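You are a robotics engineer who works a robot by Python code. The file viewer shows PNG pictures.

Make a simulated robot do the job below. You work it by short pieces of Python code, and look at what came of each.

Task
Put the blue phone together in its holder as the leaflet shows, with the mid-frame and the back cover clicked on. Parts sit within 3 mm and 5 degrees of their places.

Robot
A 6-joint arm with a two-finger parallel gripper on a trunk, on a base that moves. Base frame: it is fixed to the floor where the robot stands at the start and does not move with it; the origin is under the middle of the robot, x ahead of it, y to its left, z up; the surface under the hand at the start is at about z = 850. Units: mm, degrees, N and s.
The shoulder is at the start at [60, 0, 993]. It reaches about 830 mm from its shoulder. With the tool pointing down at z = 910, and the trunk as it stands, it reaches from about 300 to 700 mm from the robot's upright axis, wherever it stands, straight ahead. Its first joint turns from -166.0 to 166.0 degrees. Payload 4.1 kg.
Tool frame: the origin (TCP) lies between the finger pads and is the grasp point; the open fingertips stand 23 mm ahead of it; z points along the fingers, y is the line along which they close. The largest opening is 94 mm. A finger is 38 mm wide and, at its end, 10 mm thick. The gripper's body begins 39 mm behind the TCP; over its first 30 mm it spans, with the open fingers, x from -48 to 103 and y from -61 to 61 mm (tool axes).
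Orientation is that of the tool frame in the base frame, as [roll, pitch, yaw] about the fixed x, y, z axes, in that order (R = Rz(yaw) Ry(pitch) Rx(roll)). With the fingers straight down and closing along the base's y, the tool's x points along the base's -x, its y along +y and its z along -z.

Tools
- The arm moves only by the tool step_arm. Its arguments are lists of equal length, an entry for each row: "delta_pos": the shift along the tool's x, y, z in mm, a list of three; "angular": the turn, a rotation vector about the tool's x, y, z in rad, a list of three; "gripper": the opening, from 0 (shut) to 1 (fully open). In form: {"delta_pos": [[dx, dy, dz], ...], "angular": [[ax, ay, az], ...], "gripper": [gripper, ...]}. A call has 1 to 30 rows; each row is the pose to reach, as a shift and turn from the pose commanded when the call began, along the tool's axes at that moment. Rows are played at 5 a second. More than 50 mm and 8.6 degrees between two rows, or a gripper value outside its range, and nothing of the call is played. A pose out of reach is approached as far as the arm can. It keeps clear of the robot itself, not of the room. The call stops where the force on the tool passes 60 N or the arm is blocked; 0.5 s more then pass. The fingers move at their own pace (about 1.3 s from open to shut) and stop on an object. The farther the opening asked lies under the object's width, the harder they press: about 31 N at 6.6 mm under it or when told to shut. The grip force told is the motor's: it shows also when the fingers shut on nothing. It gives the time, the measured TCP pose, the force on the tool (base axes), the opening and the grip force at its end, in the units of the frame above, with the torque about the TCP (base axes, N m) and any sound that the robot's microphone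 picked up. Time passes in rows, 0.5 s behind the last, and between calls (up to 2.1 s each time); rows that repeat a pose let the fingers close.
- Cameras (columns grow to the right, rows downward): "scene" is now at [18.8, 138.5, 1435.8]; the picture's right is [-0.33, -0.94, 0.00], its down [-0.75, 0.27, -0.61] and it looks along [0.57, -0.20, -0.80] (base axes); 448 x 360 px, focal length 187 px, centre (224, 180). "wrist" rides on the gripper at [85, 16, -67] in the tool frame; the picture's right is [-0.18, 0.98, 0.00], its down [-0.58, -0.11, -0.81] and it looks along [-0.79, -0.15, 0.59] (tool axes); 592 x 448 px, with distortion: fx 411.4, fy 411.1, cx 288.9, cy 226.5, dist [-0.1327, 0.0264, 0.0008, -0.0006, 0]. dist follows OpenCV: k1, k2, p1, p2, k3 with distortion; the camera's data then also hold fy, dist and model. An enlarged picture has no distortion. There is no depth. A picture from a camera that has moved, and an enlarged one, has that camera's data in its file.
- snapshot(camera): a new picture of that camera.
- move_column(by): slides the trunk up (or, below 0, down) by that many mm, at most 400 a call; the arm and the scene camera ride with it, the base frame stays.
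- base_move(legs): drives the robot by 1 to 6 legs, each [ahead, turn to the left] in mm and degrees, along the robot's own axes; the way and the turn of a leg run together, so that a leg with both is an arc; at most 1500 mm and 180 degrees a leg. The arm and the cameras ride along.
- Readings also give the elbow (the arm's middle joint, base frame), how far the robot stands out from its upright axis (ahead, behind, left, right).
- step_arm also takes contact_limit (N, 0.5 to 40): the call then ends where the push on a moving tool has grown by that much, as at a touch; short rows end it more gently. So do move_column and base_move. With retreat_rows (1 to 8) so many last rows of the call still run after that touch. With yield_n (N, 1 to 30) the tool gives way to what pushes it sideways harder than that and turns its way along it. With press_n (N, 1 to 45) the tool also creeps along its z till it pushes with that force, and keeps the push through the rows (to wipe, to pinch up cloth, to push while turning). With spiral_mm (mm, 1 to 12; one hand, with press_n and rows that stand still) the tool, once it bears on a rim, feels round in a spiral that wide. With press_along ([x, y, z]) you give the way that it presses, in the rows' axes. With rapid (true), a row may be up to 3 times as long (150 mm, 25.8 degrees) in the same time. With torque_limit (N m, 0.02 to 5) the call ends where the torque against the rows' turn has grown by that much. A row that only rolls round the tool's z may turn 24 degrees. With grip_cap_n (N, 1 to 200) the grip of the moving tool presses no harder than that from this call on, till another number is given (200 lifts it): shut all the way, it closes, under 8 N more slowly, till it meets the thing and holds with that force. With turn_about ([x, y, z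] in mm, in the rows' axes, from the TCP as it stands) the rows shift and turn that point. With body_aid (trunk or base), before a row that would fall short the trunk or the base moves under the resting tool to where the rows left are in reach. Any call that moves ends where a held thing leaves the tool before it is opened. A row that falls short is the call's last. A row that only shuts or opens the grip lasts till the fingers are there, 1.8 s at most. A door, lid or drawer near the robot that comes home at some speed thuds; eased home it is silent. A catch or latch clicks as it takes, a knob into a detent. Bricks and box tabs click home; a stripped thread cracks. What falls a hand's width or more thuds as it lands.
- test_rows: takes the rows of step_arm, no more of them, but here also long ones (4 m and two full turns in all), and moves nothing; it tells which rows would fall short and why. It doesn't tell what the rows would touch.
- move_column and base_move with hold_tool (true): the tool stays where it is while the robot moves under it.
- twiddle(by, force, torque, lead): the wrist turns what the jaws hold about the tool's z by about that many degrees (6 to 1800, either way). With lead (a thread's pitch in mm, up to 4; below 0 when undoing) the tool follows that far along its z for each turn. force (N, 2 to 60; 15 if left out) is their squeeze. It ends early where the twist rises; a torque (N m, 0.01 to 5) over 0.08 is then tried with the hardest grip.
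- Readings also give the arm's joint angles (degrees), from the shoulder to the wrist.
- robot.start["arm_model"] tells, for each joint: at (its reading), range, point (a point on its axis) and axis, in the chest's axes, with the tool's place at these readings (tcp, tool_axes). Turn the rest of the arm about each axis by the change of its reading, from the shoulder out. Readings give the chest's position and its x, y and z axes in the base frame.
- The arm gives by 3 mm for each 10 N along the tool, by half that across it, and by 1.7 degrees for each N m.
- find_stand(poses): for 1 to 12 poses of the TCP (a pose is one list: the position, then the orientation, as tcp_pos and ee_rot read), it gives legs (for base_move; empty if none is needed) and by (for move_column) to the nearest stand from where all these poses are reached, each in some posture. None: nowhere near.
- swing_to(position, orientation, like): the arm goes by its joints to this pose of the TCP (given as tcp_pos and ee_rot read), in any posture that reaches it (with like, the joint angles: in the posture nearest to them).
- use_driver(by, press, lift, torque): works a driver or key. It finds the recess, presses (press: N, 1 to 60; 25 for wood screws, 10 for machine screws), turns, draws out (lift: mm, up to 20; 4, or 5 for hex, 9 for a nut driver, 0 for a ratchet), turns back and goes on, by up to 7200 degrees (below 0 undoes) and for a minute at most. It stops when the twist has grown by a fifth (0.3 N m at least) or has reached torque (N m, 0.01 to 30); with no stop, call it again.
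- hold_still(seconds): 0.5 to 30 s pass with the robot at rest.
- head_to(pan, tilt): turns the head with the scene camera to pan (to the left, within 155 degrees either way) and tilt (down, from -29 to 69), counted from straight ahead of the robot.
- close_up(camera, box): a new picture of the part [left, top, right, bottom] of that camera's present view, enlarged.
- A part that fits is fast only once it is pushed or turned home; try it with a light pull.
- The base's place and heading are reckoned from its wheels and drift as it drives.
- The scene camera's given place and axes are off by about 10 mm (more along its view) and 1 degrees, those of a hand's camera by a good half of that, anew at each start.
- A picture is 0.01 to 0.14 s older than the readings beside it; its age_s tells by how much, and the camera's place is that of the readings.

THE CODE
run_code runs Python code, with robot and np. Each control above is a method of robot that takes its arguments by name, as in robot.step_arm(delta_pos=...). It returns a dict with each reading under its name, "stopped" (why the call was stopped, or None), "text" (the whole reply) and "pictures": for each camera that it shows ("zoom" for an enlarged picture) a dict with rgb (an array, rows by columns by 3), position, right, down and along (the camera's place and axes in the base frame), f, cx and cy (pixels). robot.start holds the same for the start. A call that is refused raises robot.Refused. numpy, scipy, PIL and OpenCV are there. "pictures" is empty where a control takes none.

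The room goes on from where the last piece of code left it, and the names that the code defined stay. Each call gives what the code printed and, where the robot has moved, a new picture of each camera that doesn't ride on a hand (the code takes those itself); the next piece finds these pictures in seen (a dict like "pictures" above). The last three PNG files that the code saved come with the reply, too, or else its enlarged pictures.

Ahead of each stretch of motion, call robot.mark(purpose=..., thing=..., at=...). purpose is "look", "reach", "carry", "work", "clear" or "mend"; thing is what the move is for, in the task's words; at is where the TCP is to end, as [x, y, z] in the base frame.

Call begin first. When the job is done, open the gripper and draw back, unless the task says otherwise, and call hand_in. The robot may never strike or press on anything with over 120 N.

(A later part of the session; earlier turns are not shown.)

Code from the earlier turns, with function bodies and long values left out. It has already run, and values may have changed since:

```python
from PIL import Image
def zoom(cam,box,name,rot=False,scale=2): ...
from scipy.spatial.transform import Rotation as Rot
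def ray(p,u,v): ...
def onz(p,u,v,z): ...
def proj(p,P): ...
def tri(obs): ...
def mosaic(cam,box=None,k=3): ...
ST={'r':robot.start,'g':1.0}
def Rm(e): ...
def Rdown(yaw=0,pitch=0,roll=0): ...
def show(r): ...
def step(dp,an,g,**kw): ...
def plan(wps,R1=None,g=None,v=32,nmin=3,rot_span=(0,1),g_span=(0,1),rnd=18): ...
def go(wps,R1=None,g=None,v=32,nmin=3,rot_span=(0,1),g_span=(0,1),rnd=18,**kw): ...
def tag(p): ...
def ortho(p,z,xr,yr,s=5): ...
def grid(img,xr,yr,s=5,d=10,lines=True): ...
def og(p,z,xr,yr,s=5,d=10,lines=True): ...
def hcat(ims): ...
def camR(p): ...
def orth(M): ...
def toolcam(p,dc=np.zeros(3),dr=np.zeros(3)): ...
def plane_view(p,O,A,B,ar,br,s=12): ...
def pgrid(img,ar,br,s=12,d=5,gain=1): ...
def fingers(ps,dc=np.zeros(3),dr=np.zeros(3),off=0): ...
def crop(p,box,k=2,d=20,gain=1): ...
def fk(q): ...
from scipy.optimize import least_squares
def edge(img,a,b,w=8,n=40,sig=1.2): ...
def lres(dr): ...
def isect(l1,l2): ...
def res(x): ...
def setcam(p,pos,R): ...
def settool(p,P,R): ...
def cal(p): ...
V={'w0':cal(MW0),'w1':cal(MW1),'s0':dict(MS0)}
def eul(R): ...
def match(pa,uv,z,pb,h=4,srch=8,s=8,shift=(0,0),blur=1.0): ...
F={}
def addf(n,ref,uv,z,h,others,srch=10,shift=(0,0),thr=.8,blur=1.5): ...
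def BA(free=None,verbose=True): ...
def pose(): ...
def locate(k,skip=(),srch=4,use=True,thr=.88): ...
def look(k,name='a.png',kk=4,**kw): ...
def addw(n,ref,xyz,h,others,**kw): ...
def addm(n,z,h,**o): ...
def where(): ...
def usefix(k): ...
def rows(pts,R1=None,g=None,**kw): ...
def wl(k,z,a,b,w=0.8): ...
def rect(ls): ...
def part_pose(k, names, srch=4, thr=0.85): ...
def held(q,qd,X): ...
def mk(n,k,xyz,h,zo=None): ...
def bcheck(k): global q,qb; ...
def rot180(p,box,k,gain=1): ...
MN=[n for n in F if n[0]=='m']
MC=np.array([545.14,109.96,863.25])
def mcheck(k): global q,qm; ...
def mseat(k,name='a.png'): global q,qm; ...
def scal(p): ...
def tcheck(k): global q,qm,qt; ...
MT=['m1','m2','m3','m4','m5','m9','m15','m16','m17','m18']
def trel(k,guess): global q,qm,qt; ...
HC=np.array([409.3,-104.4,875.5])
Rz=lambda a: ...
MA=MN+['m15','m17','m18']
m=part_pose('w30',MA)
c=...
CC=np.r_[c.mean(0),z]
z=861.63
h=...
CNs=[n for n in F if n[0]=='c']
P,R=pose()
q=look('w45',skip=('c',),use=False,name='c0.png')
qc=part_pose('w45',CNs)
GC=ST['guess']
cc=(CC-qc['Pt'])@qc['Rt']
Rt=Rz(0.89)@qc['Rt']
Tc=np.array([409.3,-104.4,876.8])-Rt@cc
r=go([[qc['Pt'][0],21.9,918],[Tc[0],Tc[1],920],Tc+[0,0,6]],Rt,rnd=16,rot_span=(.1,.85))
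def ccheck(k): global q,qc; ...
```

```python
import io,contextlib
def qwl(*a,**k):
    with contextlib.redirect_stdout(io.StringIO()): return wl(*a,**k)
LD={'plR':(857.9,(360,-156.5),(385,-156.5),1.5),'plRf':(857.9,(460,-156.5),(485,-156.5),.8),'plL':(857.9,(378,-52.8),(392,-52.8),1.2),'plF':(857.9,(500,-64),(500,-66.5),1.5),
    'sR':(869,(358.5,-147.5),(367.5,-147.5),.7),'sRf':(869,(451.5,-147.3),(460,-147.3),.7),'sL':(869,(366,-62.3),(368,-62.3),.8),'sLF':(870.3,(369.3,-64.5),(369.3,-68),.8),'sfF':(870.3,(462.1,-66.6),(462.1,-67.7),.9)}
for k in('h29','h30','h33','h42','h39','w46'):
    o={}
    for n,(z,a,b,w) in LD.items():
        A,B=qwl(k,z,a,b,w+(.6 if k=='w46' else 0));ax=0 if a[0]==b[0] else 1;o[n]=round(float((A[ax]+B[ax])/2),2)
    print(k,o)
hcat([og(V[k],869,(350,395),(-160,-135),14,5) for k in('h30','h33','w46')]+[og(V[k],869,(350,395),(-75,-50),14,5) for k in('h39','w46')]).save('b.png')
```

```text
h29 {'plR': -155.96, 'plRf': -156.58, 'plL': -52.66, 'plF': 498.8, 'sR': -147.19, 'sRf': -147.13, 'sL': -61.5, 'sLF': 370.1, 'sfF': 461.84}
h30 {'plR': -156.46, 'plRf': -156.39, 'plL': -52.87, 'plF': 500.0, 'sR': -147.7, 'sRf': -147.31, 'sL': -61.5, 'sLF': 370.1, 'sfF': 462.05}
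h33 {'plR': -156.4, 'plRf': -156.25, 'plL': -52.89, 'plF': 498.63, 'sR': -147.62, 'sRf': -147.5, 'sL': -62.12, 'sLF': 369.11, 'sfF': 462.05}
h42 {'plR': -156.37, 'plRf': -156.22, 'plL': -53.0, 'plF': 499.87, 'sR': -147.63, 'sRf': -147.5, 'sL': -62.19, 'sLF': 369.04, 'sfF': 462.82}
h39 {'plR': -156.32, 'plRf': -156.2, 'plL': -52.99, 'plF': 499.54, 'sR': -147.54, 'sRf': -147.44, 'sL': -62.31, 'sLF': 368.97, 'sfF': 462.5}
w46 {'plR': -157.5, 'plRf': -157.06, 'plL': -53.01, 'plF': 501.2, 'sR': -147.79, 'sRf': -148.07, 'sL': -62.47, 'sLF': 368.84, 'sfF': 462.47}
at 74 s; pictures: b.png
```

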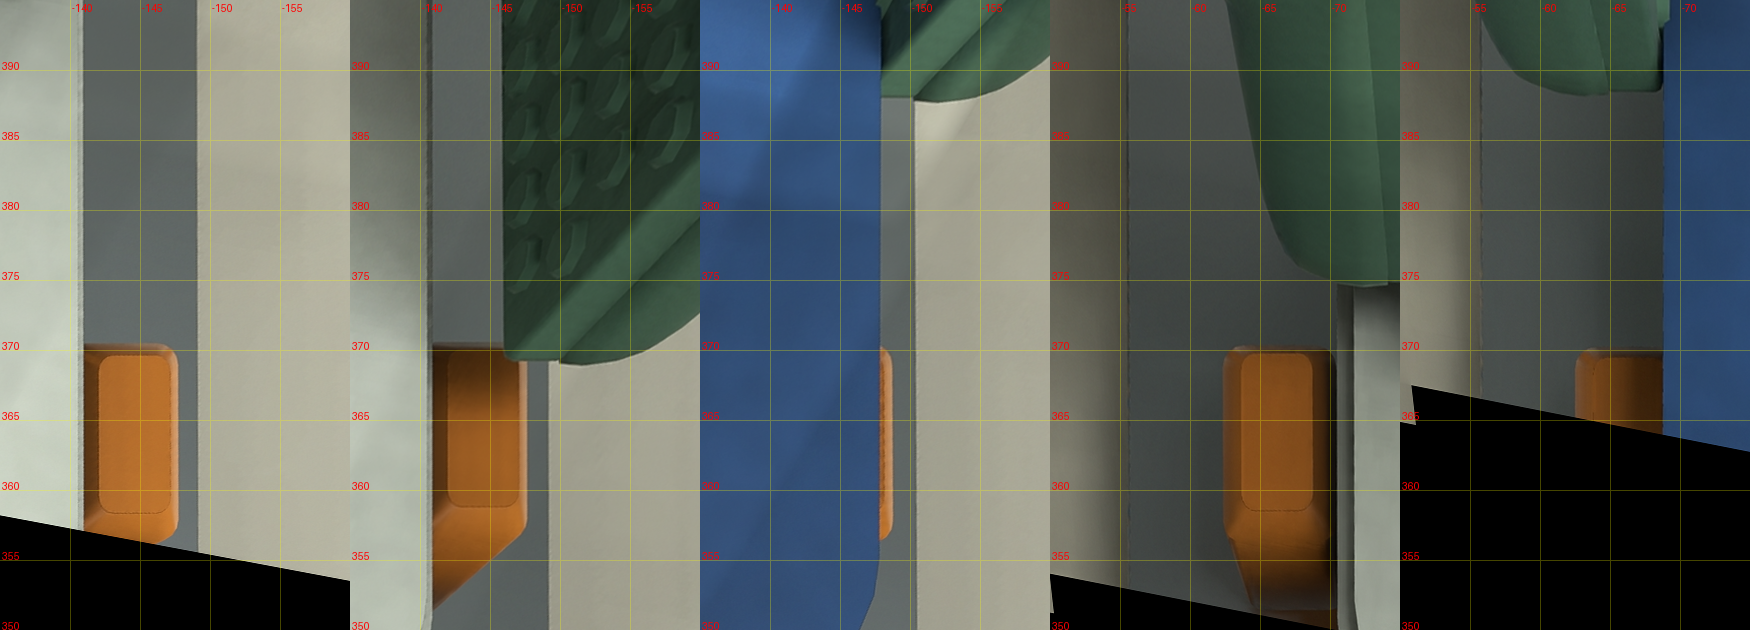

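```python
LD={'plR':(857.9,(358,-156.4),(385,-156.4)),'plRf':(857.9,(462,-156.3),(485,-156.3)),'plL':(857.9,(378,-52.9),(392,-52.9)),'plF':(857.9,(500.6,-63),(500.6,-66)),
    'sR':(869,(358.5,-147.6),(367.5,-147.6)),'sL':(869,(366,-62.2),(368.3,-62.2)),'sfF':(870.3,(462.1,-66.6),(462.1,-67.7)),
    'sRF':(869,(370.4,-142),(370.4,-146)),'sfRF':(870.3,(462.1,-142),(462.1,-145)),
    'mat':(850.0,(395,-22.5),(455,-22.5)),'bar1':(850.8,(423,-4),(423,8)),'bar2':(850.8,(386,-5),(386,1)),'mat2':(850,(522.5,-150),(522.5,-185))}
def lmeas(q,n,w=1.0,ref=None):
    z,a,b=LD[n];ax=0 if a[0]==b[0] else 1;a=list(a);b=list(b)
    if ref is not None:a[ax]=b[ax]=ref
    A,B=qwl(q,z,a,b,w);return A,B,ax,z
for k in('h30','h33','h42','h39','w5','w12','w13','w46'):
    print(k,{n:round(float(sum(x[m[2]] for x in m[:2])/2),2) for n in LD for m in[lmeas(V[k],n,1.5)]})
hcat([og(V[k],850.5,(375,465),(-35,20),8,5) for k in('h30','h33','w46')]).save('b.png')
hcat([og(V[k],850,(505,535),(-195,-135),8,5) for k in('h30','w13','w46')]).save('c.png')
```

```text
h30 {'plR': -156.47, 'plRf': -156.06, 'plL': -52.35, 'plF': 501.21, 'sR': -147.7, 'sL': -60.7, 'sfF': 462.0, 'sRF': 369.62, 'sfRF': 462.11, 'mat': -22.75, 'bar1': 423.1, 'bar2': 384.5, 'mat2': 523.0}
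h33 {'plR': -156.4, 'plRf': -156.25, 'plL': -52.74, 'plF': 499.85, 'sR': -147.62, 'sL': -62.12, 'sfF': 462.05, 'sRF': 370.21, 'sfRF': 462.14, 'mat': -22.21, 'bar1': 423.05, 'bar2': 385.96, 'mat2': 522.58}
h42 {'plR': -156.38, 'plRf': -156.22, 'plL': -53.0, 'plF': 500.54, 'sR': -147.63, 'sL': -62.19, 'sfF': 463.11, 'sRF': 370.59, 'sfRF': 462.15, 'mat': -22.46, 'bar1': 423.03, 'bar2': 385.94, 'mat2': 522.33}
h39 {'plR': -156.32, 'plRf': -156.2, 'plL': -52.99, 'plF': 500.8, 'sR': -147.54, 'sL': -62.31, 'sfF': 462.25, 'sRF': 369.96, 'sfRF': 462.1, 'mat': -22.44, 'bar1': 422.97, 'bar2': 385.87, 'mat2': 522.51}
w5 {'plR': -156.15, 'plRf': -156.09, 'plL': -52.65, 'plF': 500.44, 'sR': -147.03, 'sL': -61.99, 'sfF': 461.79, 'sRF': 370.3, 'sfRF': 462.44, 'mat': -21.87, 'bar1': 423.79, 'bar2': 386.15, 'mat2': 521.93}
w12 {'plR': -156.61, 'plRf': -156.47, 'plL': -52.77, 'plF': 500.81, 'sR': -147.82, 'sL': -60.7, 'sfF': 461.63, 'sRF': 369.37, 'sfRF': 461.84, 'mat': -23.19, 'bar1': 422.85, 'bar2': 384.77, 'mat2': 523.09}
w13 {'plR': -156.52, 'plRf': -156.17, 'plL': -52.76, 'plF': 501.75, 'sR': -147.78, 'sL': -60.7, 'sfF': 460.75, 'sRF': 369.78, 'sfRF': 461.95, 'mat': -23.21, 'bar1': 423.04, 'bar2': 384.81, 'mat2': 522.94}
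w46 {'plR': -157.51, 'plRf': -154.95, 'plL': -53.01, 'plF': 501.21, 'sR': -148.73, 'sL': -62.47, 'sfF': 462.47, 'sRF': 370.46, 'sfRF': 462.51, 'mat': -22.25, 'bar1': 423.03, 'bar2': 385.73, 'mat2': 523.87}
at 74 s; pictures: b.png, c.png
```

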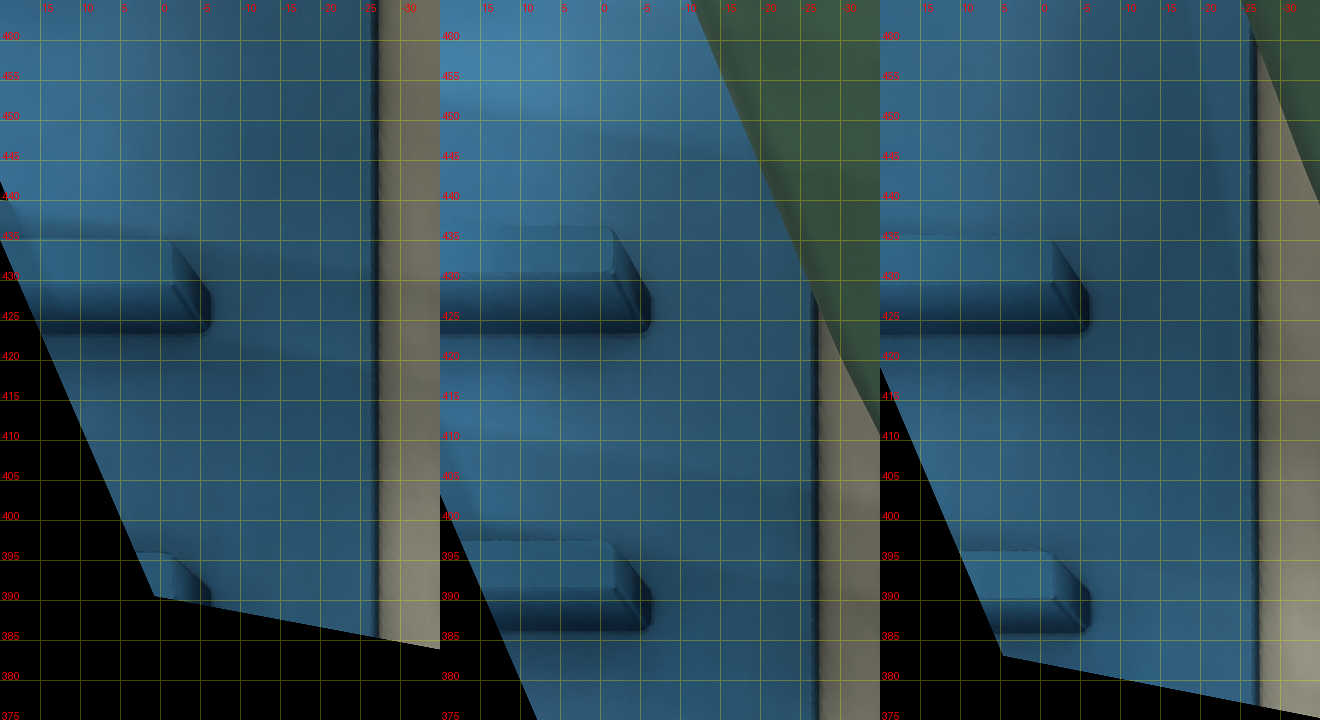

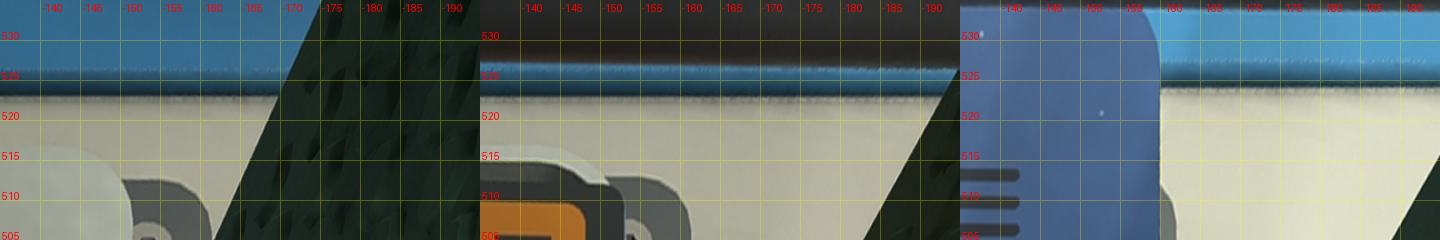

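```python
LD['mat']=(850.0,(392,-27),(420,-27));LD['mat2']=(850,(523,-162),(523,-168));LD['sfF']=(870.3,(462.1,-66.8),(462.1,-67.7));LD['plRf']=(857.9,(465,-156.3),(485,-156.3))
print([round(float(sum(x[1] for x in lmeas(V[k],'mat',1)[:2])/2),2) for k in('h30','h33','h42','h39','w46')])
REF=dict(plR=-156.42,plRf=-156.25,plL=-52.92,sR=-147.63,sL=-62.2,sfF=462.05,bar1=423.05,bar2=385.95,mat2=523.0,mat=float(np.mean([x[1] for k in('h30','h33','h42') for x in lmeas(V[k],'mat',1)[:2]])))
def lfit(k,off={},names=None,w=.6):
    q=V[k];obs=[]
    for n in (names or REF):
        A,B,ax,z=lmeas(q,n,w,REF[n]+off.get(n,0));obs.append((n,proj(q,[*(A+B)/2,z])[0],ax,z))
    pts=[(F[n]['X'],F[n]['obs'][k]) for n in('k1','k2') if k in F[n]['obs']]
    def res(x):
        settool(q,q['P0']+x[:3],Rot.from_rotvec(np.radians(x[3:])).as_matrix()@q['R0'])
        return np.r_[[(onz(q,*uv,z)[ax]-REF[n])/.1 for n,uv,ax,z in obs],np.ravel([(onz(q,*uv,X[2])-X)[:2]/.15 for X,uv in pts]),x[:3]/1,x[3:]/.1]
    s=least_squares(res,np.zeros(6));s=least_squares(res,s.x,loss='soft_l1',f_scale=1.5);e=res(s.x)
    print(q['Pt'],eul(q['Rt']),{o[0]:round(float(v)*.1,2) for o,v in zip(obs,e)},e[len(obs):])
    print('cover',held(q,qc,CC),eul(q['Rt']@qc['Rt'].T@Rdown(-.89)));usefix(k)
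lfit('w46',dict(plR=-1.1,plRf=-.8,sR=-1.1,mat2=.9,sfF=.4,sL=-.3))
```

```text
[-27.1, -27.07, -27.1, -27.2, -27.09]
[ 399.22 -104.55  902.98] [ 0.38 -0.3  -0.2 ] {'plR': -0.01, 'plRf': 0.01, 'plL': 0.11, 'sR': -0.05, 'sL': -0.02, 'sfF': -0.13, 'bar1': 0.02, 'bar2': -0.02, 'mat2': 0.03, 'mat': 0.07} [ 0.15 -0.34  0.91 -0.76  0.96 -0.82  0.07  1.04 -0.41 -0.36]
cover [ 410.26 -104.39  883.18] [ 0.36 -0.18 -0.17]
at 74 s; pictures: none, as the robot has not moved
```

```python
P,R=pose()
R1=Rot.from_rotvec(np.radians([-.2,.1,.05])).as_matrix()@R
r=rows([P+[-.5,0,-1.3],P+[-.8,0,-2.5],P+[-.8,0,-3.1]],R1,contact_limit=3)
def ccheck(k):
    global q,qc
    q=look(k,thr=.85);ST['guess']=GC;qc=part_pose(k,CNs)
    lfit(k,names=['plR','plL','bar1','bar2','mat2','mat'],w=1.6);lfit(k)
ccheck('w47')
```

```text
{'t': 75.1, 'tcp_pos': [397.7, -105.2, 900.8], 'ee_rot': [-179.7, 0.1, 179.6], 'contact_force': [0.8, -1.4, 0.6], 'torque': [0.0, -0.01, -0.04], 'grip_width': 67.2, 'grip_force': 20.9, 'stopped': None}
   ["joints allow a turn about the tool's z of: [190.0, -150.0]"]
read [ 397.09 -103.4   898.86] [-0.31 -0.05 -0.23]
w47 tool [ 398.   -103.83  899.41] corr [ 0.91 -0.43  0.55  0.11 -0.05  0.06] eul [-0.19 -0.1  -0.16] {'k1': 0.07, 'k2': 0.16, 'k3': 0.2, 'k4': 0.12, 'k5': 0.24, 'k6': 0.14, 'k7': 0.34}
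tool rel. part [534.13  21.94 881.48] [ 0.02 -0.11 -0.94] {'c1': 0.0, 'c2': 0.5, 'c3': 0.1, 'c4': 0.2, 'c5': 0.1, 'c6': 0.1, 'c7': 0.2, 'c8': 0.1, 'c9': 0.0}
[ 397.93 -103.91  899.41] [-0.18 -0.09 -0.24] {'plR': -0.04, 'plL': 0.14, 'bar1': -0.02, 'bar2': -0.03, 'mat2': 0.0, 'mat': 0.02} [ 0.05 -0.55  0.66 -0.88  0.84 -0.51  0.54  1.28 -0.36 -0.1 ]
cover [ 408.92 -103.96  879.55] [-0.2   0.03 -0.19]
[ 397.95 -103.93  899.38] [-0.16 -0.1  -0.23] {'plR': -0.0, 'plRf': -0.0, 'plL': 0.13, 'sR': -0.06, 'sL': 0.01, 'sfF': -0.09, 'bar1': 0.0, 'bar2': -0.01, 'mat2': 0.02, 'mat': 0.03} [ 0.23 -0.39  0.75 -0.82  0.86 -0.53  0.52  1.51 -0.53  0.04]
cover [ 408.94 -103.96  879.53] [-0.18  0.01 -0.18]
at 75 s; pictures: scene, a.png
```

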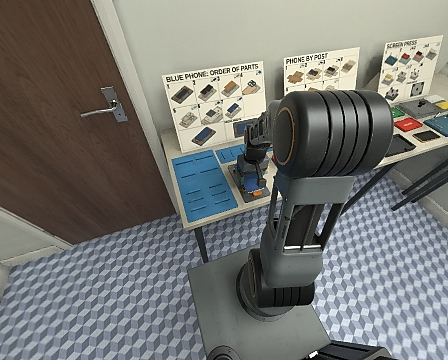

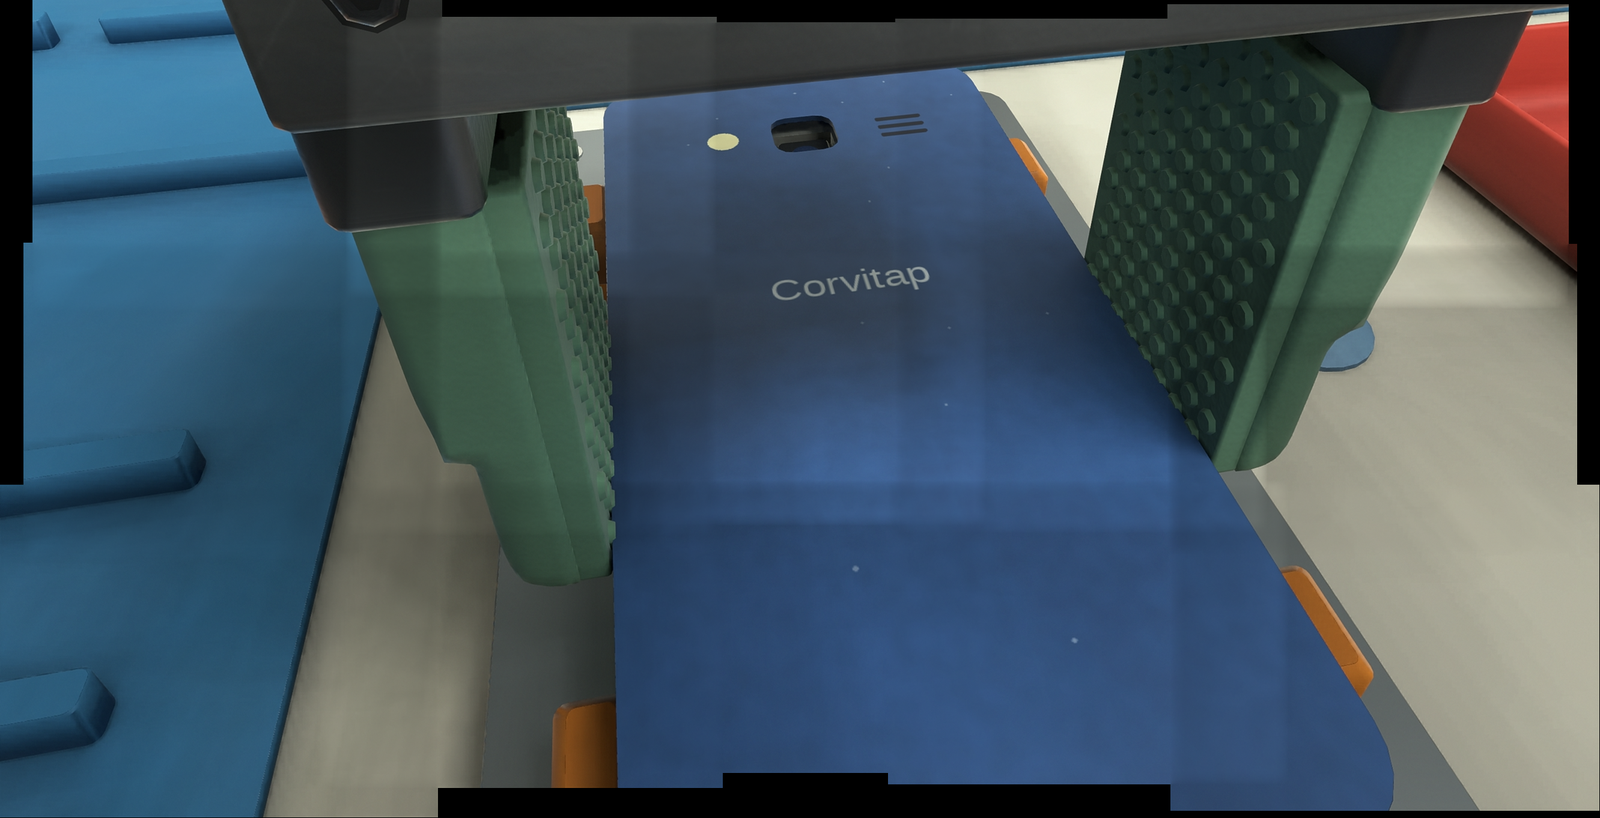

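```python
P,R=pose()
r=rows([P+[.25,-.4,-.1],P+[.25,-.4,-1],P+[.25,-.4,-2],P+[.25,-.4,-3],P+[.25,-.4,-3.8]],contact_limit=8)
ccheck('w48')
```

```text
{'t': 76.4, 'tcp_pos': [397.2, -105.3, 898.3], 'ee_rot': [-179.9, 0.1, 179.7], 'contact_force': [-1.4, 0.1, 1.0], 'torque': [0.05, 0.01, 0.02], 'grip_width': 67.2, 'grip_force': 20.8, 'stopped': None}
   ["joints allow a turn about the tool's z of: [190.0, -150.0]", 'heard: snap']
read [ 397.7  -104.81  898.  ] [-0.08 -0.12 -0.15]
w48 tool [ 398.   -104.67  896.67] corr [ 0.3   0.14 -1.33  0.1  -0.03  0.02] eul [ 0.03 -0.15 -0.13] {'k1': 0.11, 'k2': 0.15, 'k3': 0.03, 'k4': 0.17, 'k5': 0.18, 'k6': 0.06, 'k7': 0.21}
tool rel. part [534.14  21.94 881.47] [ 0.01 -0.12 -0.93] {'c1': 0.1, 'c2': 0.4, 'c3': 0.1, 'c4': 0.2, 'c5': 0.1, 'c6': 0.1, 'c7': 0.4, 'c8': 0.1, 'c9': 0.1}
[ 398.1  -104.6   896.71] [-0.09 -0.33 -0.09] {'plR': -0.07, 'plL': 0.15, 'bar1': 0.05, 'bar2': -0.04, 'mat2': -0.03, 'mat': 0.04} [-0.24 -0.26  0.48 -1.42  0.4   0.21 -1.29 -0.15 -2.12  0.65]
cover [ 409.16 -104.58  876.91] [-0.1  -0.21 -0.05]
[ 398.24 -104.56  896.6 ] [-0.11 -0.31 -0.05] {'plR': -0.0, 'plRf': -0.01, 'plL': 0.15, 'sR': -0.02, 'sL': 0.04, 'sfF': 0.31, 'bar1': -0.01, 'bar2': -0.04, 'mat2': -0.08, 'mat': 0.01} [-0.67 -0.6   0.42 -1.85  0.55  0.25 -1.39 -0.32 -1.94  0.98]
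cover [ 409.3  -104.54  876.8 ] [-0.12 -0.19 -0.01]
at 76 s; pictures: scene, a.png
```

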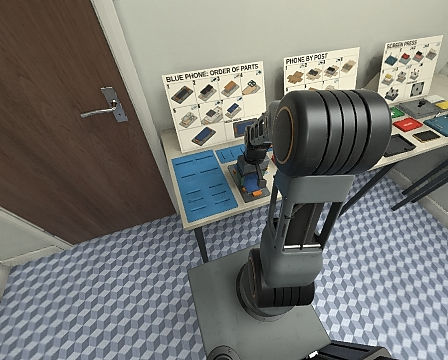

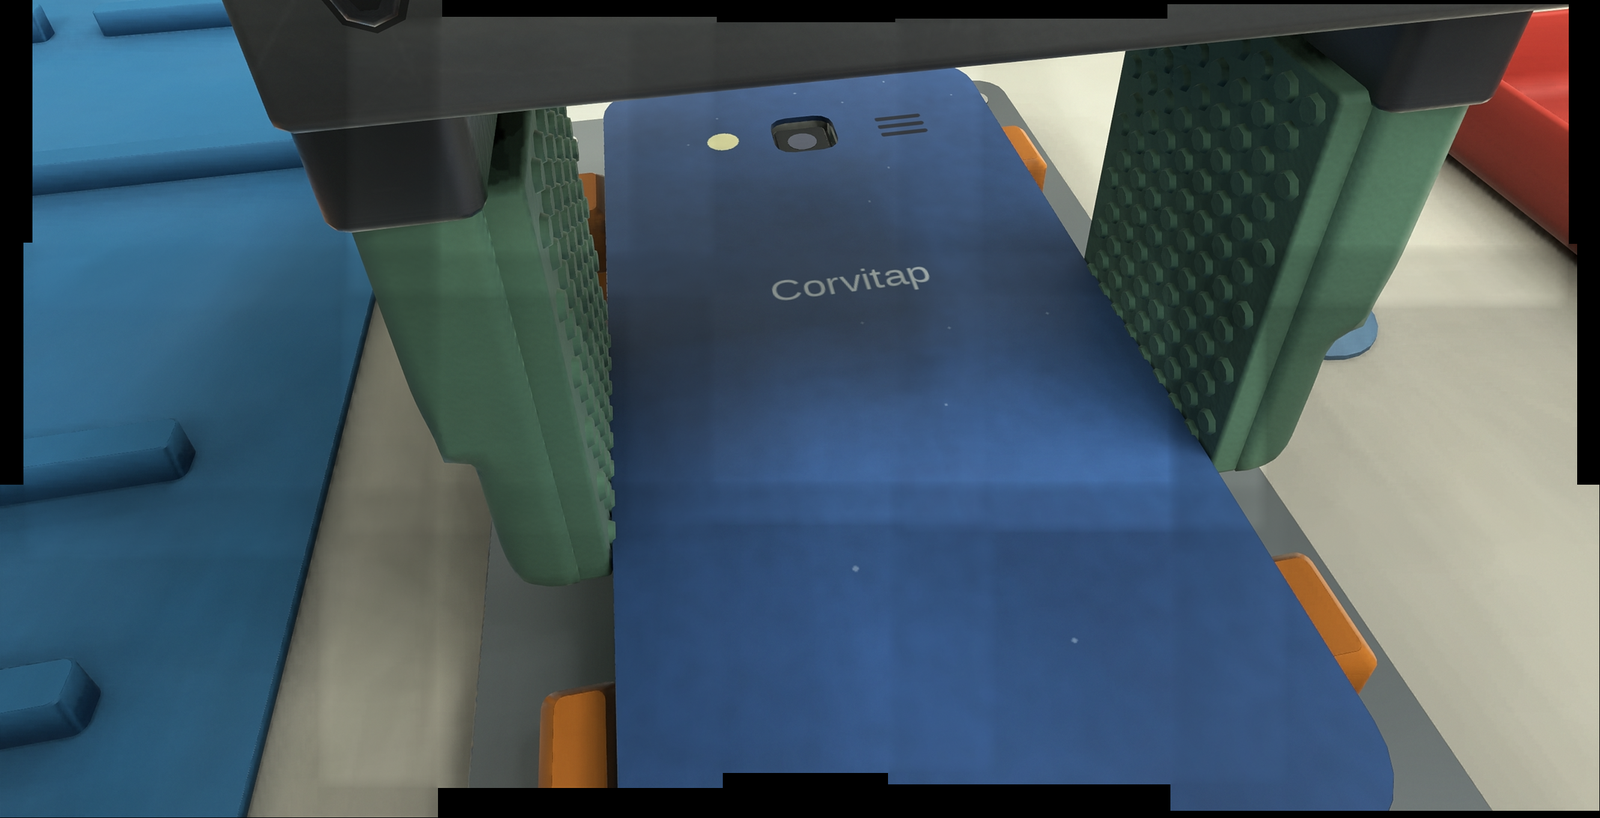

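```python
robot.mark(purpose='work',thing='back cover',at=[398.2,-104.5,896.3])
P,R=pose()
r=rows([P+[-.1,0,-d] for d in(2.5,5,7,8.3,8.8)],contact_limit=25)
ccheck('w49')
```

```text
{'t': 77.7, 'tcp_pos': [397.1, -105.3, 898.3], 'ee_rot': [-179.9, 0.2, 179.7], 'contact_force': [-4.8, 0.8, 21.9], 'torque': [0.18, 0.16, 0.01], 'grip_width': 67.2, 'grip_force': 20.9, 'stopped': None}
   ["joints allow a turn about the tool's z of: [190.0, -150.0]"]
read [ 397.7  -104.82  897.93] [-0.09 -0.21 -0.15]
w49 tool [ 397.96 -104.66  896.59] corr [ 0.26  0.16 -1.34  0.12 -0.03  0.03] eul [ 0.03 -0.24 -0.12] {'k1': 0.11, 'k2': 0.16, 'k3': 0.02, 'k4': 0.15, 'k5': 0.17, 'k6': 0.06, 'k7': 0.24}
tool rel. part [534.13  21.94 881.46] [ 0.01 -0.13 -0.92] {'c1': 0.0, 'c2': 0.2, 'c3': 0.1, 'c4': 0.2, 'c5': 0.1, 'c6': 0.1, 'c7': 0.4, 'c8': 0.0, 'c9': 0.0}
[ 398.05 -104.61  896.63] [-0.07 -0.38 -0.1 ] {'plR': -0.07, 'plL': 0.16, 'bar1': 0.03, 'bar2': -0.04, 'mat2': -0.02, 'mat': 0.05} [-0.23 -0.36  0.69 -1.27  0.35  0.2  -1.3   0.14 -1.72  0.49]
cover [ 409.13 -104.59  876.85] [-0.08 -0.25 -0.07]
[ 398.16 -104.58  896.53] [-0.08 -0.37 -0.07] {'plR': -0.0, 'plRf': -0.01, 'plL': 0.14, 'sR': -0.03, 'sL': 0.05, 'sfF': 0.24, 'bar1': -0.03, 'bar2': -0.05, 'mat2': -0.07, 'mat': 0.01} [-0.61 -0.72  0.61 -1.7   0.46  0.23 -1.4   0.02 -1.64  0.72]
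cover [ 409.24 -104.56  876.75] [-0.1  -0.24 -0.05]
at 78 s; pictures: scene, a.png
```

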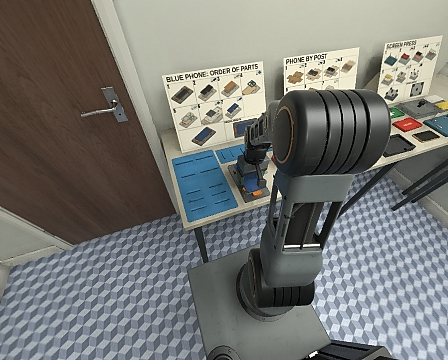

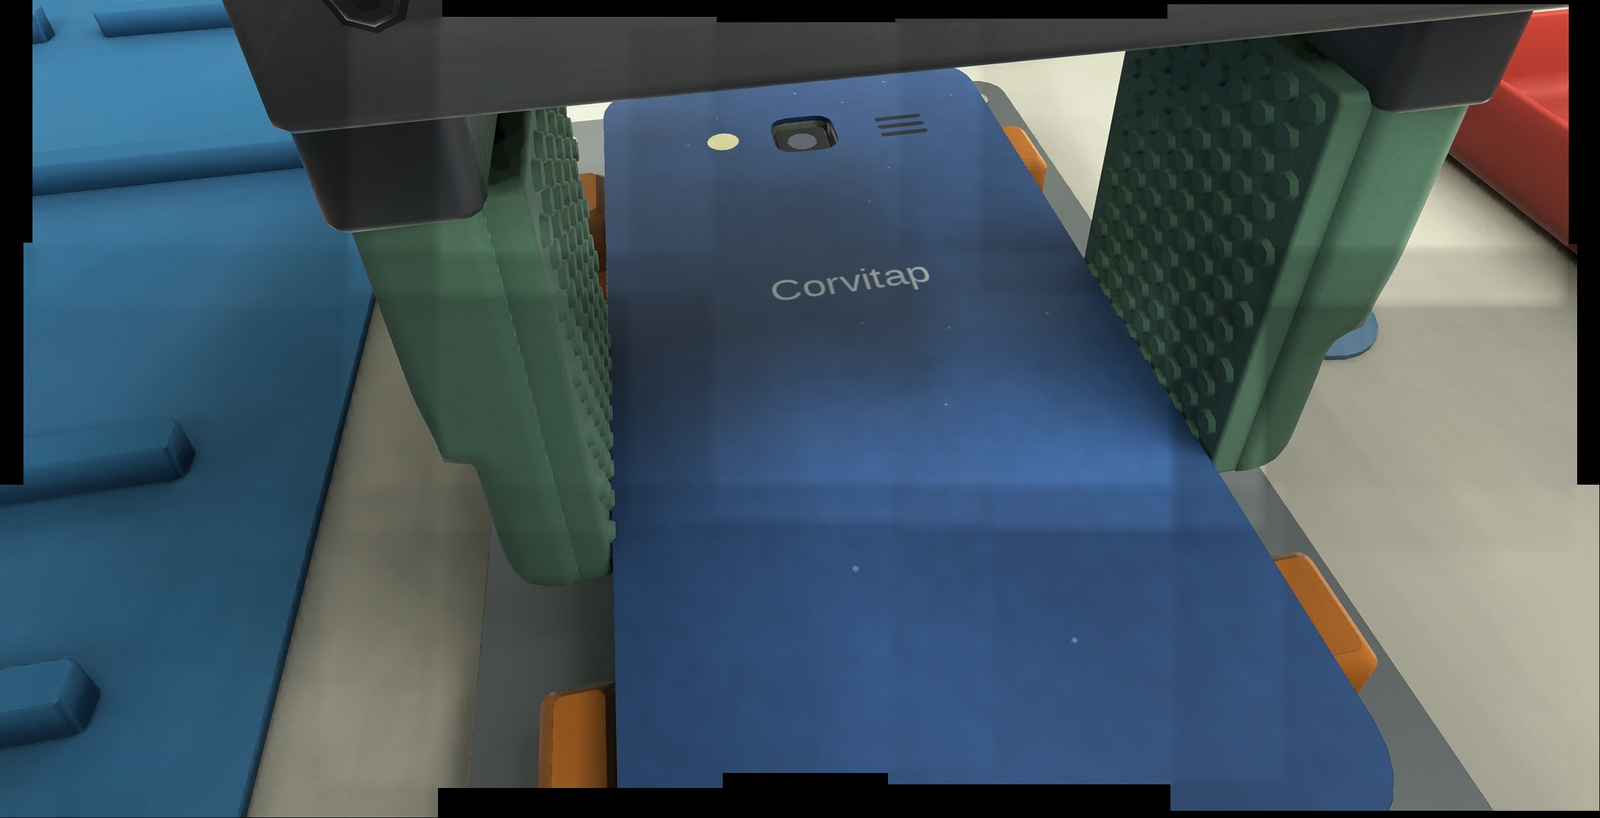

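```python
P,R=pose()
r=rows([P+[-.1,0,d] for d in(4,8,9.8,10.6,10.6,10.6)])
ccheck('w50')
```

```text
{'t': 79.0, 'tcp_pos': [397.5, -105.7, 900.0], 'ee_rot': [-179.8, 0.1, 179.8], 'contact_force': [0.7, 1.2, -0.8], 'torque': [0.04, 0.06, 0.15], 'grip_width': 67.2, 'grip_force': 21.1, 'stopped': None}
   ['mean force: [0.96, 1.83, -0.51]', "joints allow a turn about the tool's z of: [190.0, -150.0]", 'heard: pop']
read [ 398.59 -105.04  899.05] [-0.31 -0.18 -0.05]
w50 tool [ 397.87 -104.74  898.45] corr [-0.72  0.3  -0.6   0.16 -0.03  0.08] eul [-0.15 -0.21  0.03] {'k1': 0.08, 'k2': 0.16, 'k3': 0.26, 'k5': 0.16, 'k6': 0.1, 'k7': 0.33}
tool rel. part [534.12  21.94 881.47] [-0.   -0.13 -0.93] {'c1': 0.1, 'c2': 0.4, 'c3': 0.0, 'c4': 0.2, 'c5': 0.1, 'c6': 0.2, 'c7': 0.3, 'c8': 0.1, 'c9': 0.1}
[ 397.71 -104.92  898.55] [-0.12 -0.13 -0.06] {'plR': -0.02, 'plL': 0.13, 'bar1': 0.01, 'bar2': -0.05, 'mat2': 0.02, 'mat': 0.0} [-0.19 -0.74  0.63 -0.66 -0.88  0.12 -0.5   1.92  0.47 -0.05]
cover [ 408.71 -104.9   878.71] [-0.12 -0.   -0.02]
[ 397.86 -104.93  898.49] [-0.09 -0.12  0.01] {'plR': 0.02, 'plRf': -0.03, 'plL': 0.12, 'sR': -0.03, 'sL': 0.01, 'sfF': -0.06, 'bar1': 0.02, 'bar2': -0.03, 'mat2': 0.03, 'mat': 0.02} [-0.08 -0.52  0.8  -0.69 -0.73  0.11 -0.56  2.22  0.57  0.61]
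cover [ 408.86 -104.89  878.65] [-0.09  0.01  0.04]
at 79 s; pictures: scene, a.png
```

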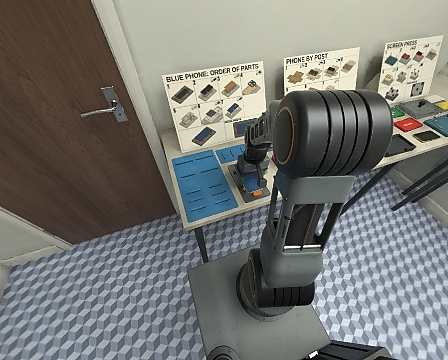

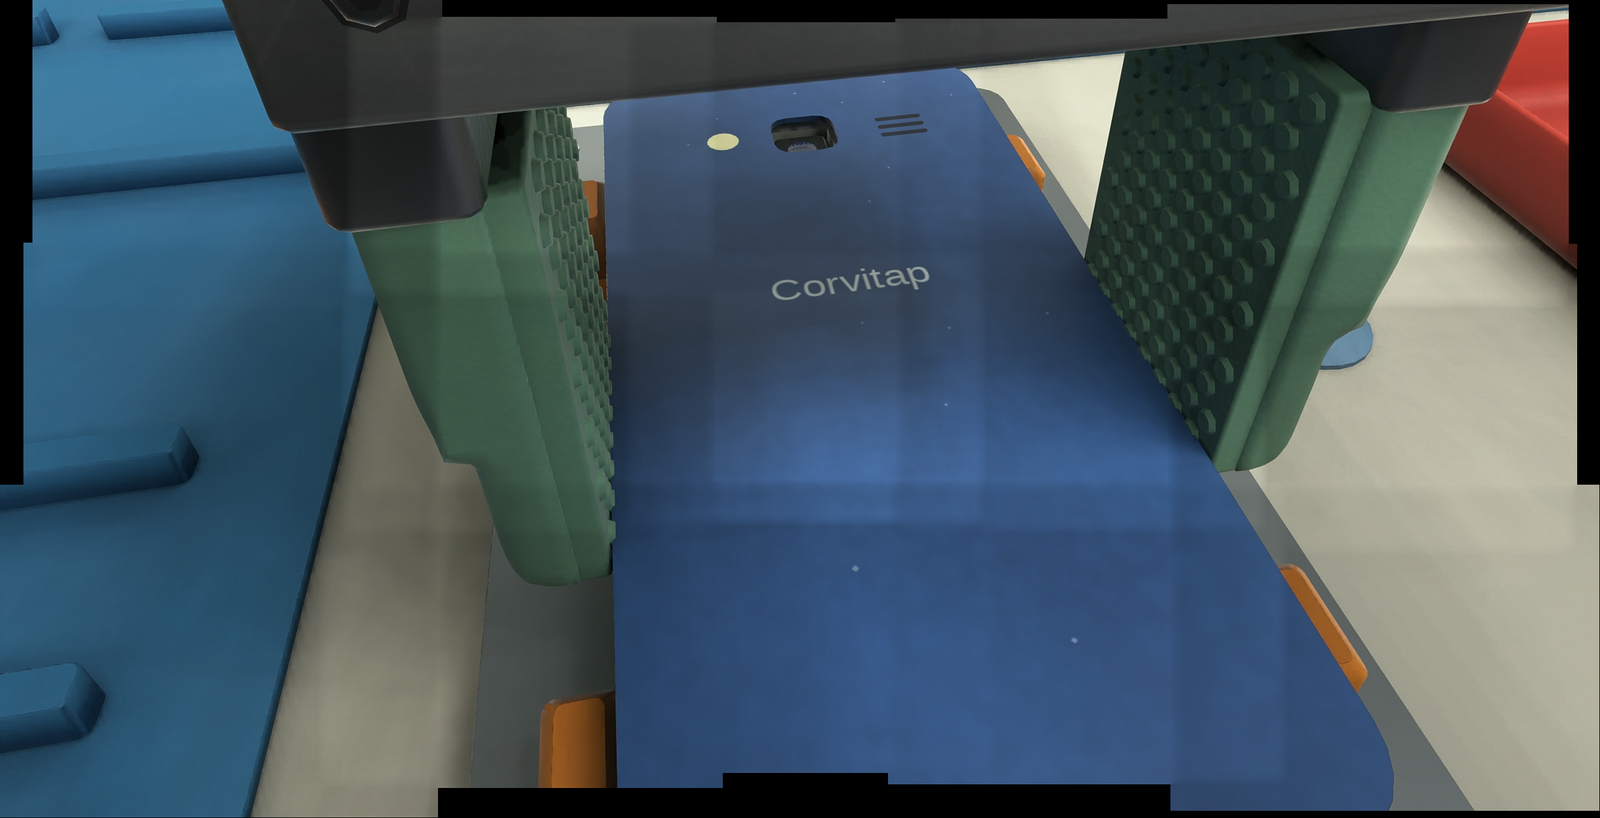

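```python
hcat([rot180(V[k],(760,105,850,165),3.2,1.8) for k in('w47','w49','w50')]+[rot180(V['w33'],(750,80,840,140),3.2,1.8)]).save('a.png')
MS50=mosaic('scene',[215,150,290,210],6);Image.fromarray(MS50['rgb']).resize((1344,1080),Image.LANCZOS).save('b.png')
hcat([og(V[k],875.5,(446,474),(-117,-93),18,2) for k in('h33','w47','w49','w50')]).point(lambda v:min(255,int(v*1.8))).save('c.png')
```

```text
at 79 s; pictures: a.png, b.png, c.png
```

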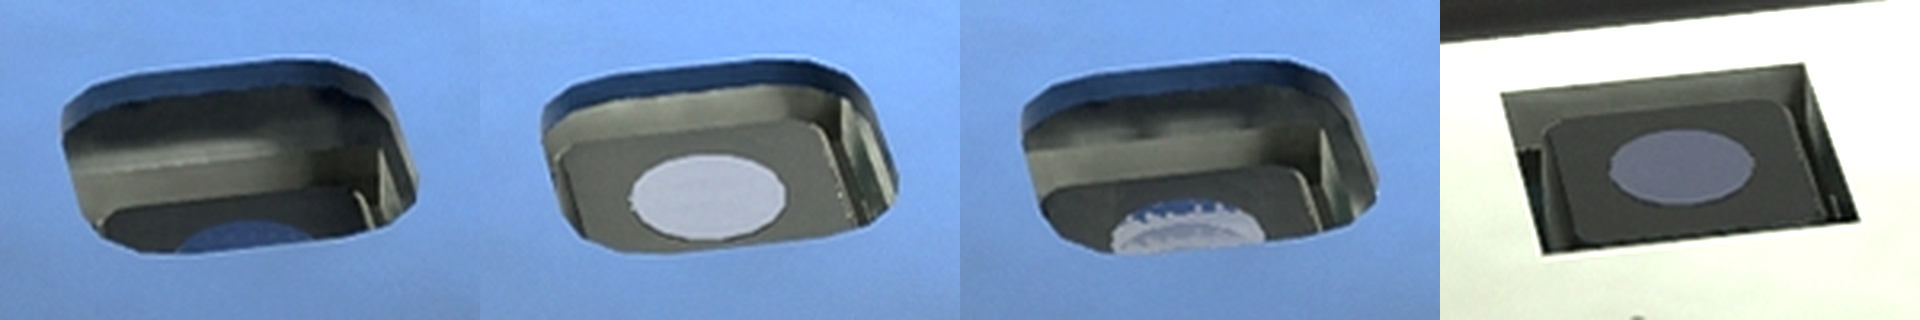

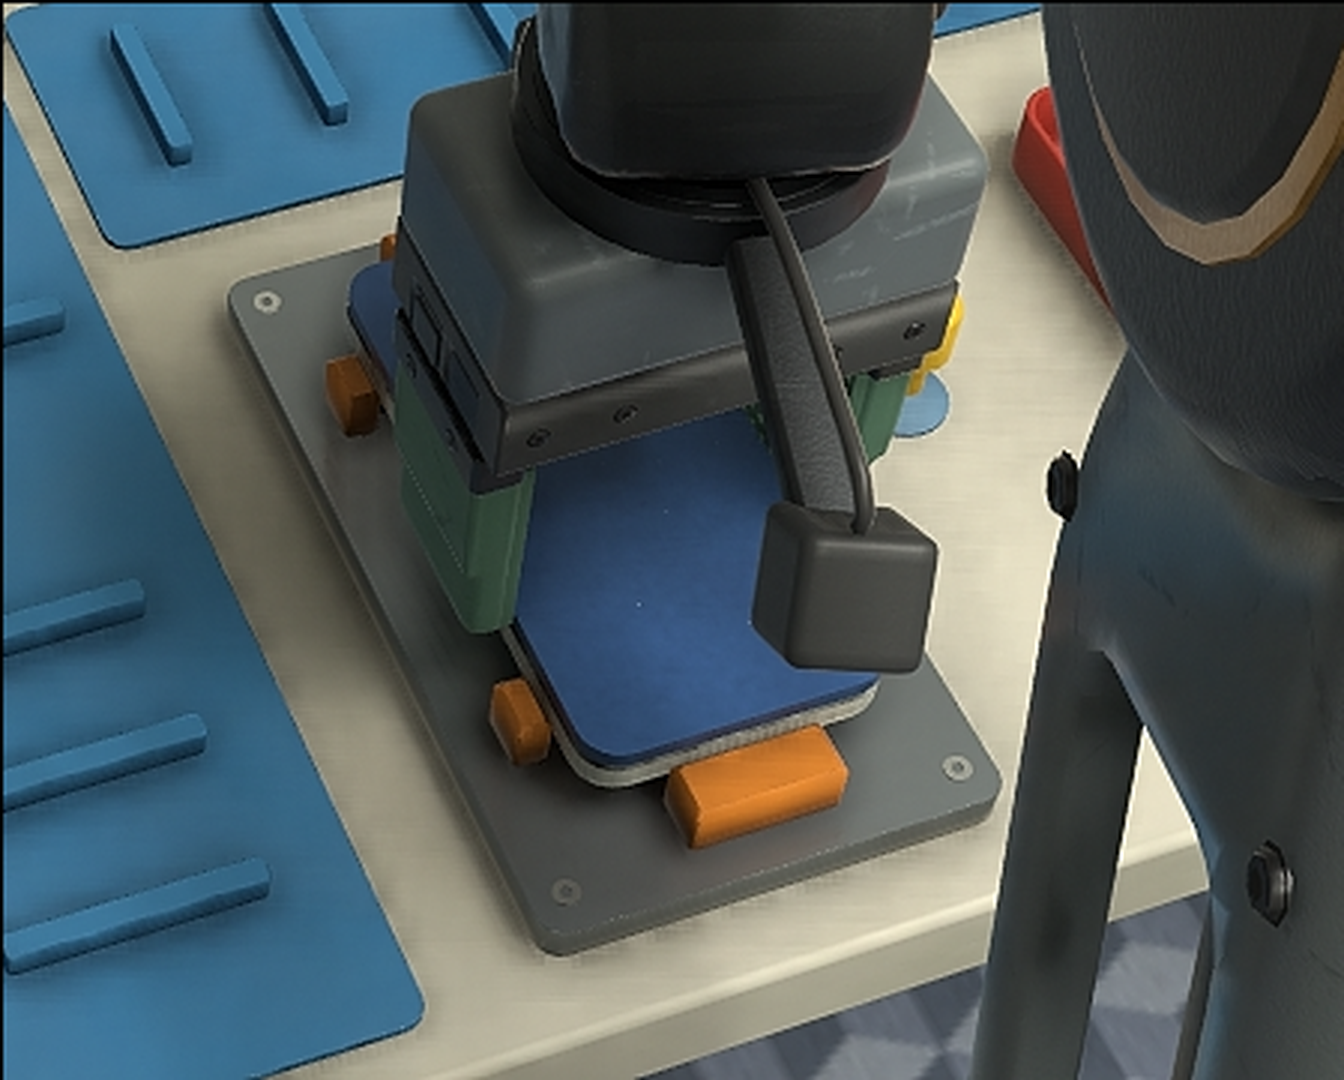

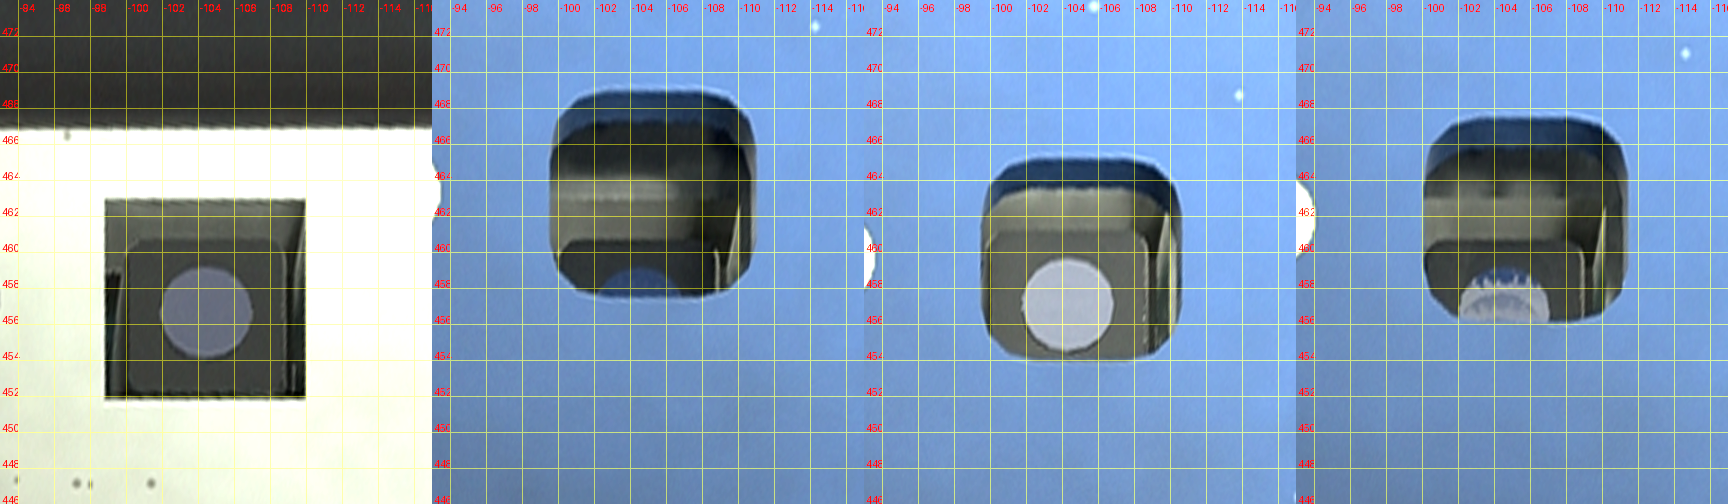

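```python
keep=ST['fix']
def quiet(f,*a,**k):
    with contextlib.redirect_stdout(io.StringIO()): return f(*a,**k)
for k,names in (('w14',['plR','plL','bar1','mat','sR','mat2']),('w26',['plR','plL','bar1','bar2','mat']),('w27',['plR','plL','bar1','bar2','mat']),('w28',['plR','plL','bar1','bar2','mat']),('w29',['plR','plL','bar1','mat','sR','mat2']),('w30',['plR','plL','bar1','mat','sR','mat2']),('w33',['plR','plL','bar1','bar2','mat']),('w35',['plR','plL','bar1','bar2','mat']),('w42',['plR','plL','bar1','bar2','mat'])):
    quiet(lfit,k,names=names,w=1.0);quiet(lfit,k,names=names+(['plRf'] if k not in('w29','w30') else []),w=.5);q=V[k]
    out=[k,q['Pt'],eul(q['Rt'])]
    if k!='w14':
        ST['guess']=(q['Pt']-HC+MC,q['Rt']) if k not in('w26','w27','w28') else (np.array([516,109.9,883.5]),Rdown(.3))
        m=quiet(part_pose,k,MA if k!='w42' else MT);out+=['mid',held(q,m,MC),eul(q['Rt']@m['Rt'].T@Rdown(.07))]
    print(*out)
ST['fix']=keep
hcat([og(V[k],873,(333,347),(-135,-110),18,2) for k in('w26','w28','w33','w35')]).save('a.png')
```

```text
w14 [ 405.2  -104.2   896.87] [ 0.09  0.24 -0.48]
w26 [ 380.57 -105.47  903.87] [ 0.   -0.12  0.32] mid [ 409.64 -105.4   883.64] [0.04 0.06 0.07]
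w27 [ 379.5  -104.63  900.9 ] [-0.04 -0.15  0.33] mid [ 408.57 -104.57  880.7 ] [-0.01  0.04  0.08]
w28 [ 380.08 -104.73  897.7 ] [-0.09 -0.27  0.29] mid [ 409.18 -104.71  877.57] [-0.06 -0.07  0.04]
w29 [ 409.64 -105.92  901.46] [ 0.06 -0.02  0.31] mid [ 408.99 -104.32  876.55] [ 0.09 -0.02 -0.05]
w30 [ 410.11 -104.4   898.61] [-0.03 -0.31  0.31] mid [ 409.31 -104.4   875.42] [ 0.01 -0.02  0.03]
w33 [ 382.05 -103.94  900.54] [0.08 0.07 0.31] mid [ 409.32 -104.42  875.51] [-0.    0.02  0.01]
w35 [ 381.69 -104.41  896.84] [0.04 0.11 0.21] mid [ 409.39 -104.36  875.51] [-0.05  0.03  0.01]
w42 [ 382.72 -103.58  899.  ] [-0.08  0.36 -0.3 ] mid [ 409.28 -104.36  875.54] [-0.05  0.1  -0.06]
at 79 s; pictures: a.png
```

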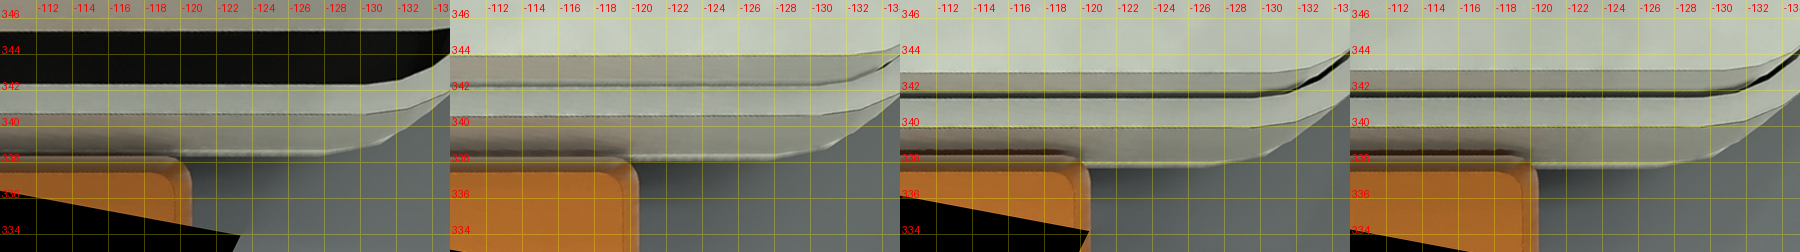

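```python
robot.mark(purpose='mend',thing='back cover',at=[398.3,-104.4,896.6])
P,R=pose()
r=rows([P+[.3,.4,2],P+[.5,.65,5.5],P+[.5,.65,7],P+[.5,.65,5],P+[.5,.65,3],P+[.5,.65,2]])
ccheck('w51')
```

```text
{'t': 80.5, 'tcp_pos': [397.2, -105.4, 901.9], 'ee_rot': [-179.7, 0.0, 179.7], 'contact_force': [0.3, -0.1, -0.1], 'torque': [0.0, 0.01, 0.03], 'grip_width': 67.2, 'grip_force': 21.6, 'stopped': None}
   ["joints allow a turn about the tool's z of: [190.0, -150.0]"]
read [ 397.95 -103.39  901.8 ] [-0.11 -0.11 -0.31]
w51 tool [ 398.12 -104.74  900.76] corr [ 0.17 -1.35 -1.04 -0.01  0.03  0.18] eul [-0.12 -0.08 -0.13] {'k1': 0.03, 'k2': 0.04, 'k6': 0.11, 'k7': 0.15}
tool rel. part [534.12  21.95 881.48] [-0.   -0.12 -0.93] {'c1': 0.1, 'c2': 0.5, 'c3': 0.1, 'c4': 0.2, 'c5': 0.1, 'c6': 0.1, 'c7': 0.2, 'c8': 0.1, 'c9': 0.1}
[ 398.01 -104.7   900.52] [-0.1  -0.16 -0.27] {'plR': -0.04, 'plL': 0.11, 'bar1': 0.02, 'bar2': -0.05, 'mat2': -0.01, 'mat': 0.04} [ 0.18 -0.71  0.37 -0.63  0.07 -1.31 -1.28  0.1  -0.45  0.38]
cover [ 409.03 -104.73  880.68] [-0.1  -0.04 -0.23]
[ 398.14 -104.69  900.48] [-0.09 -0.15 -0.23] {'plR': 0.01, 'plRf': -0.03, 'plL': 0.13, 'sR': -0.05, 'sL': -0.02, 'sfF': -0.1, 'bar1': 0.04, 'bar2': -0.03, 'mat2': 0.01, 'mat': 0.06} [ 0.3  -0.49  0.58 -0.57  0.2  -1.29 -1.33  0.25 -0.32  0.84]
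cover [ 409.16 -104.7   880.64] [-0.09 -0.02 -0.19]
at 81 s; pictures: scene, a.png
```

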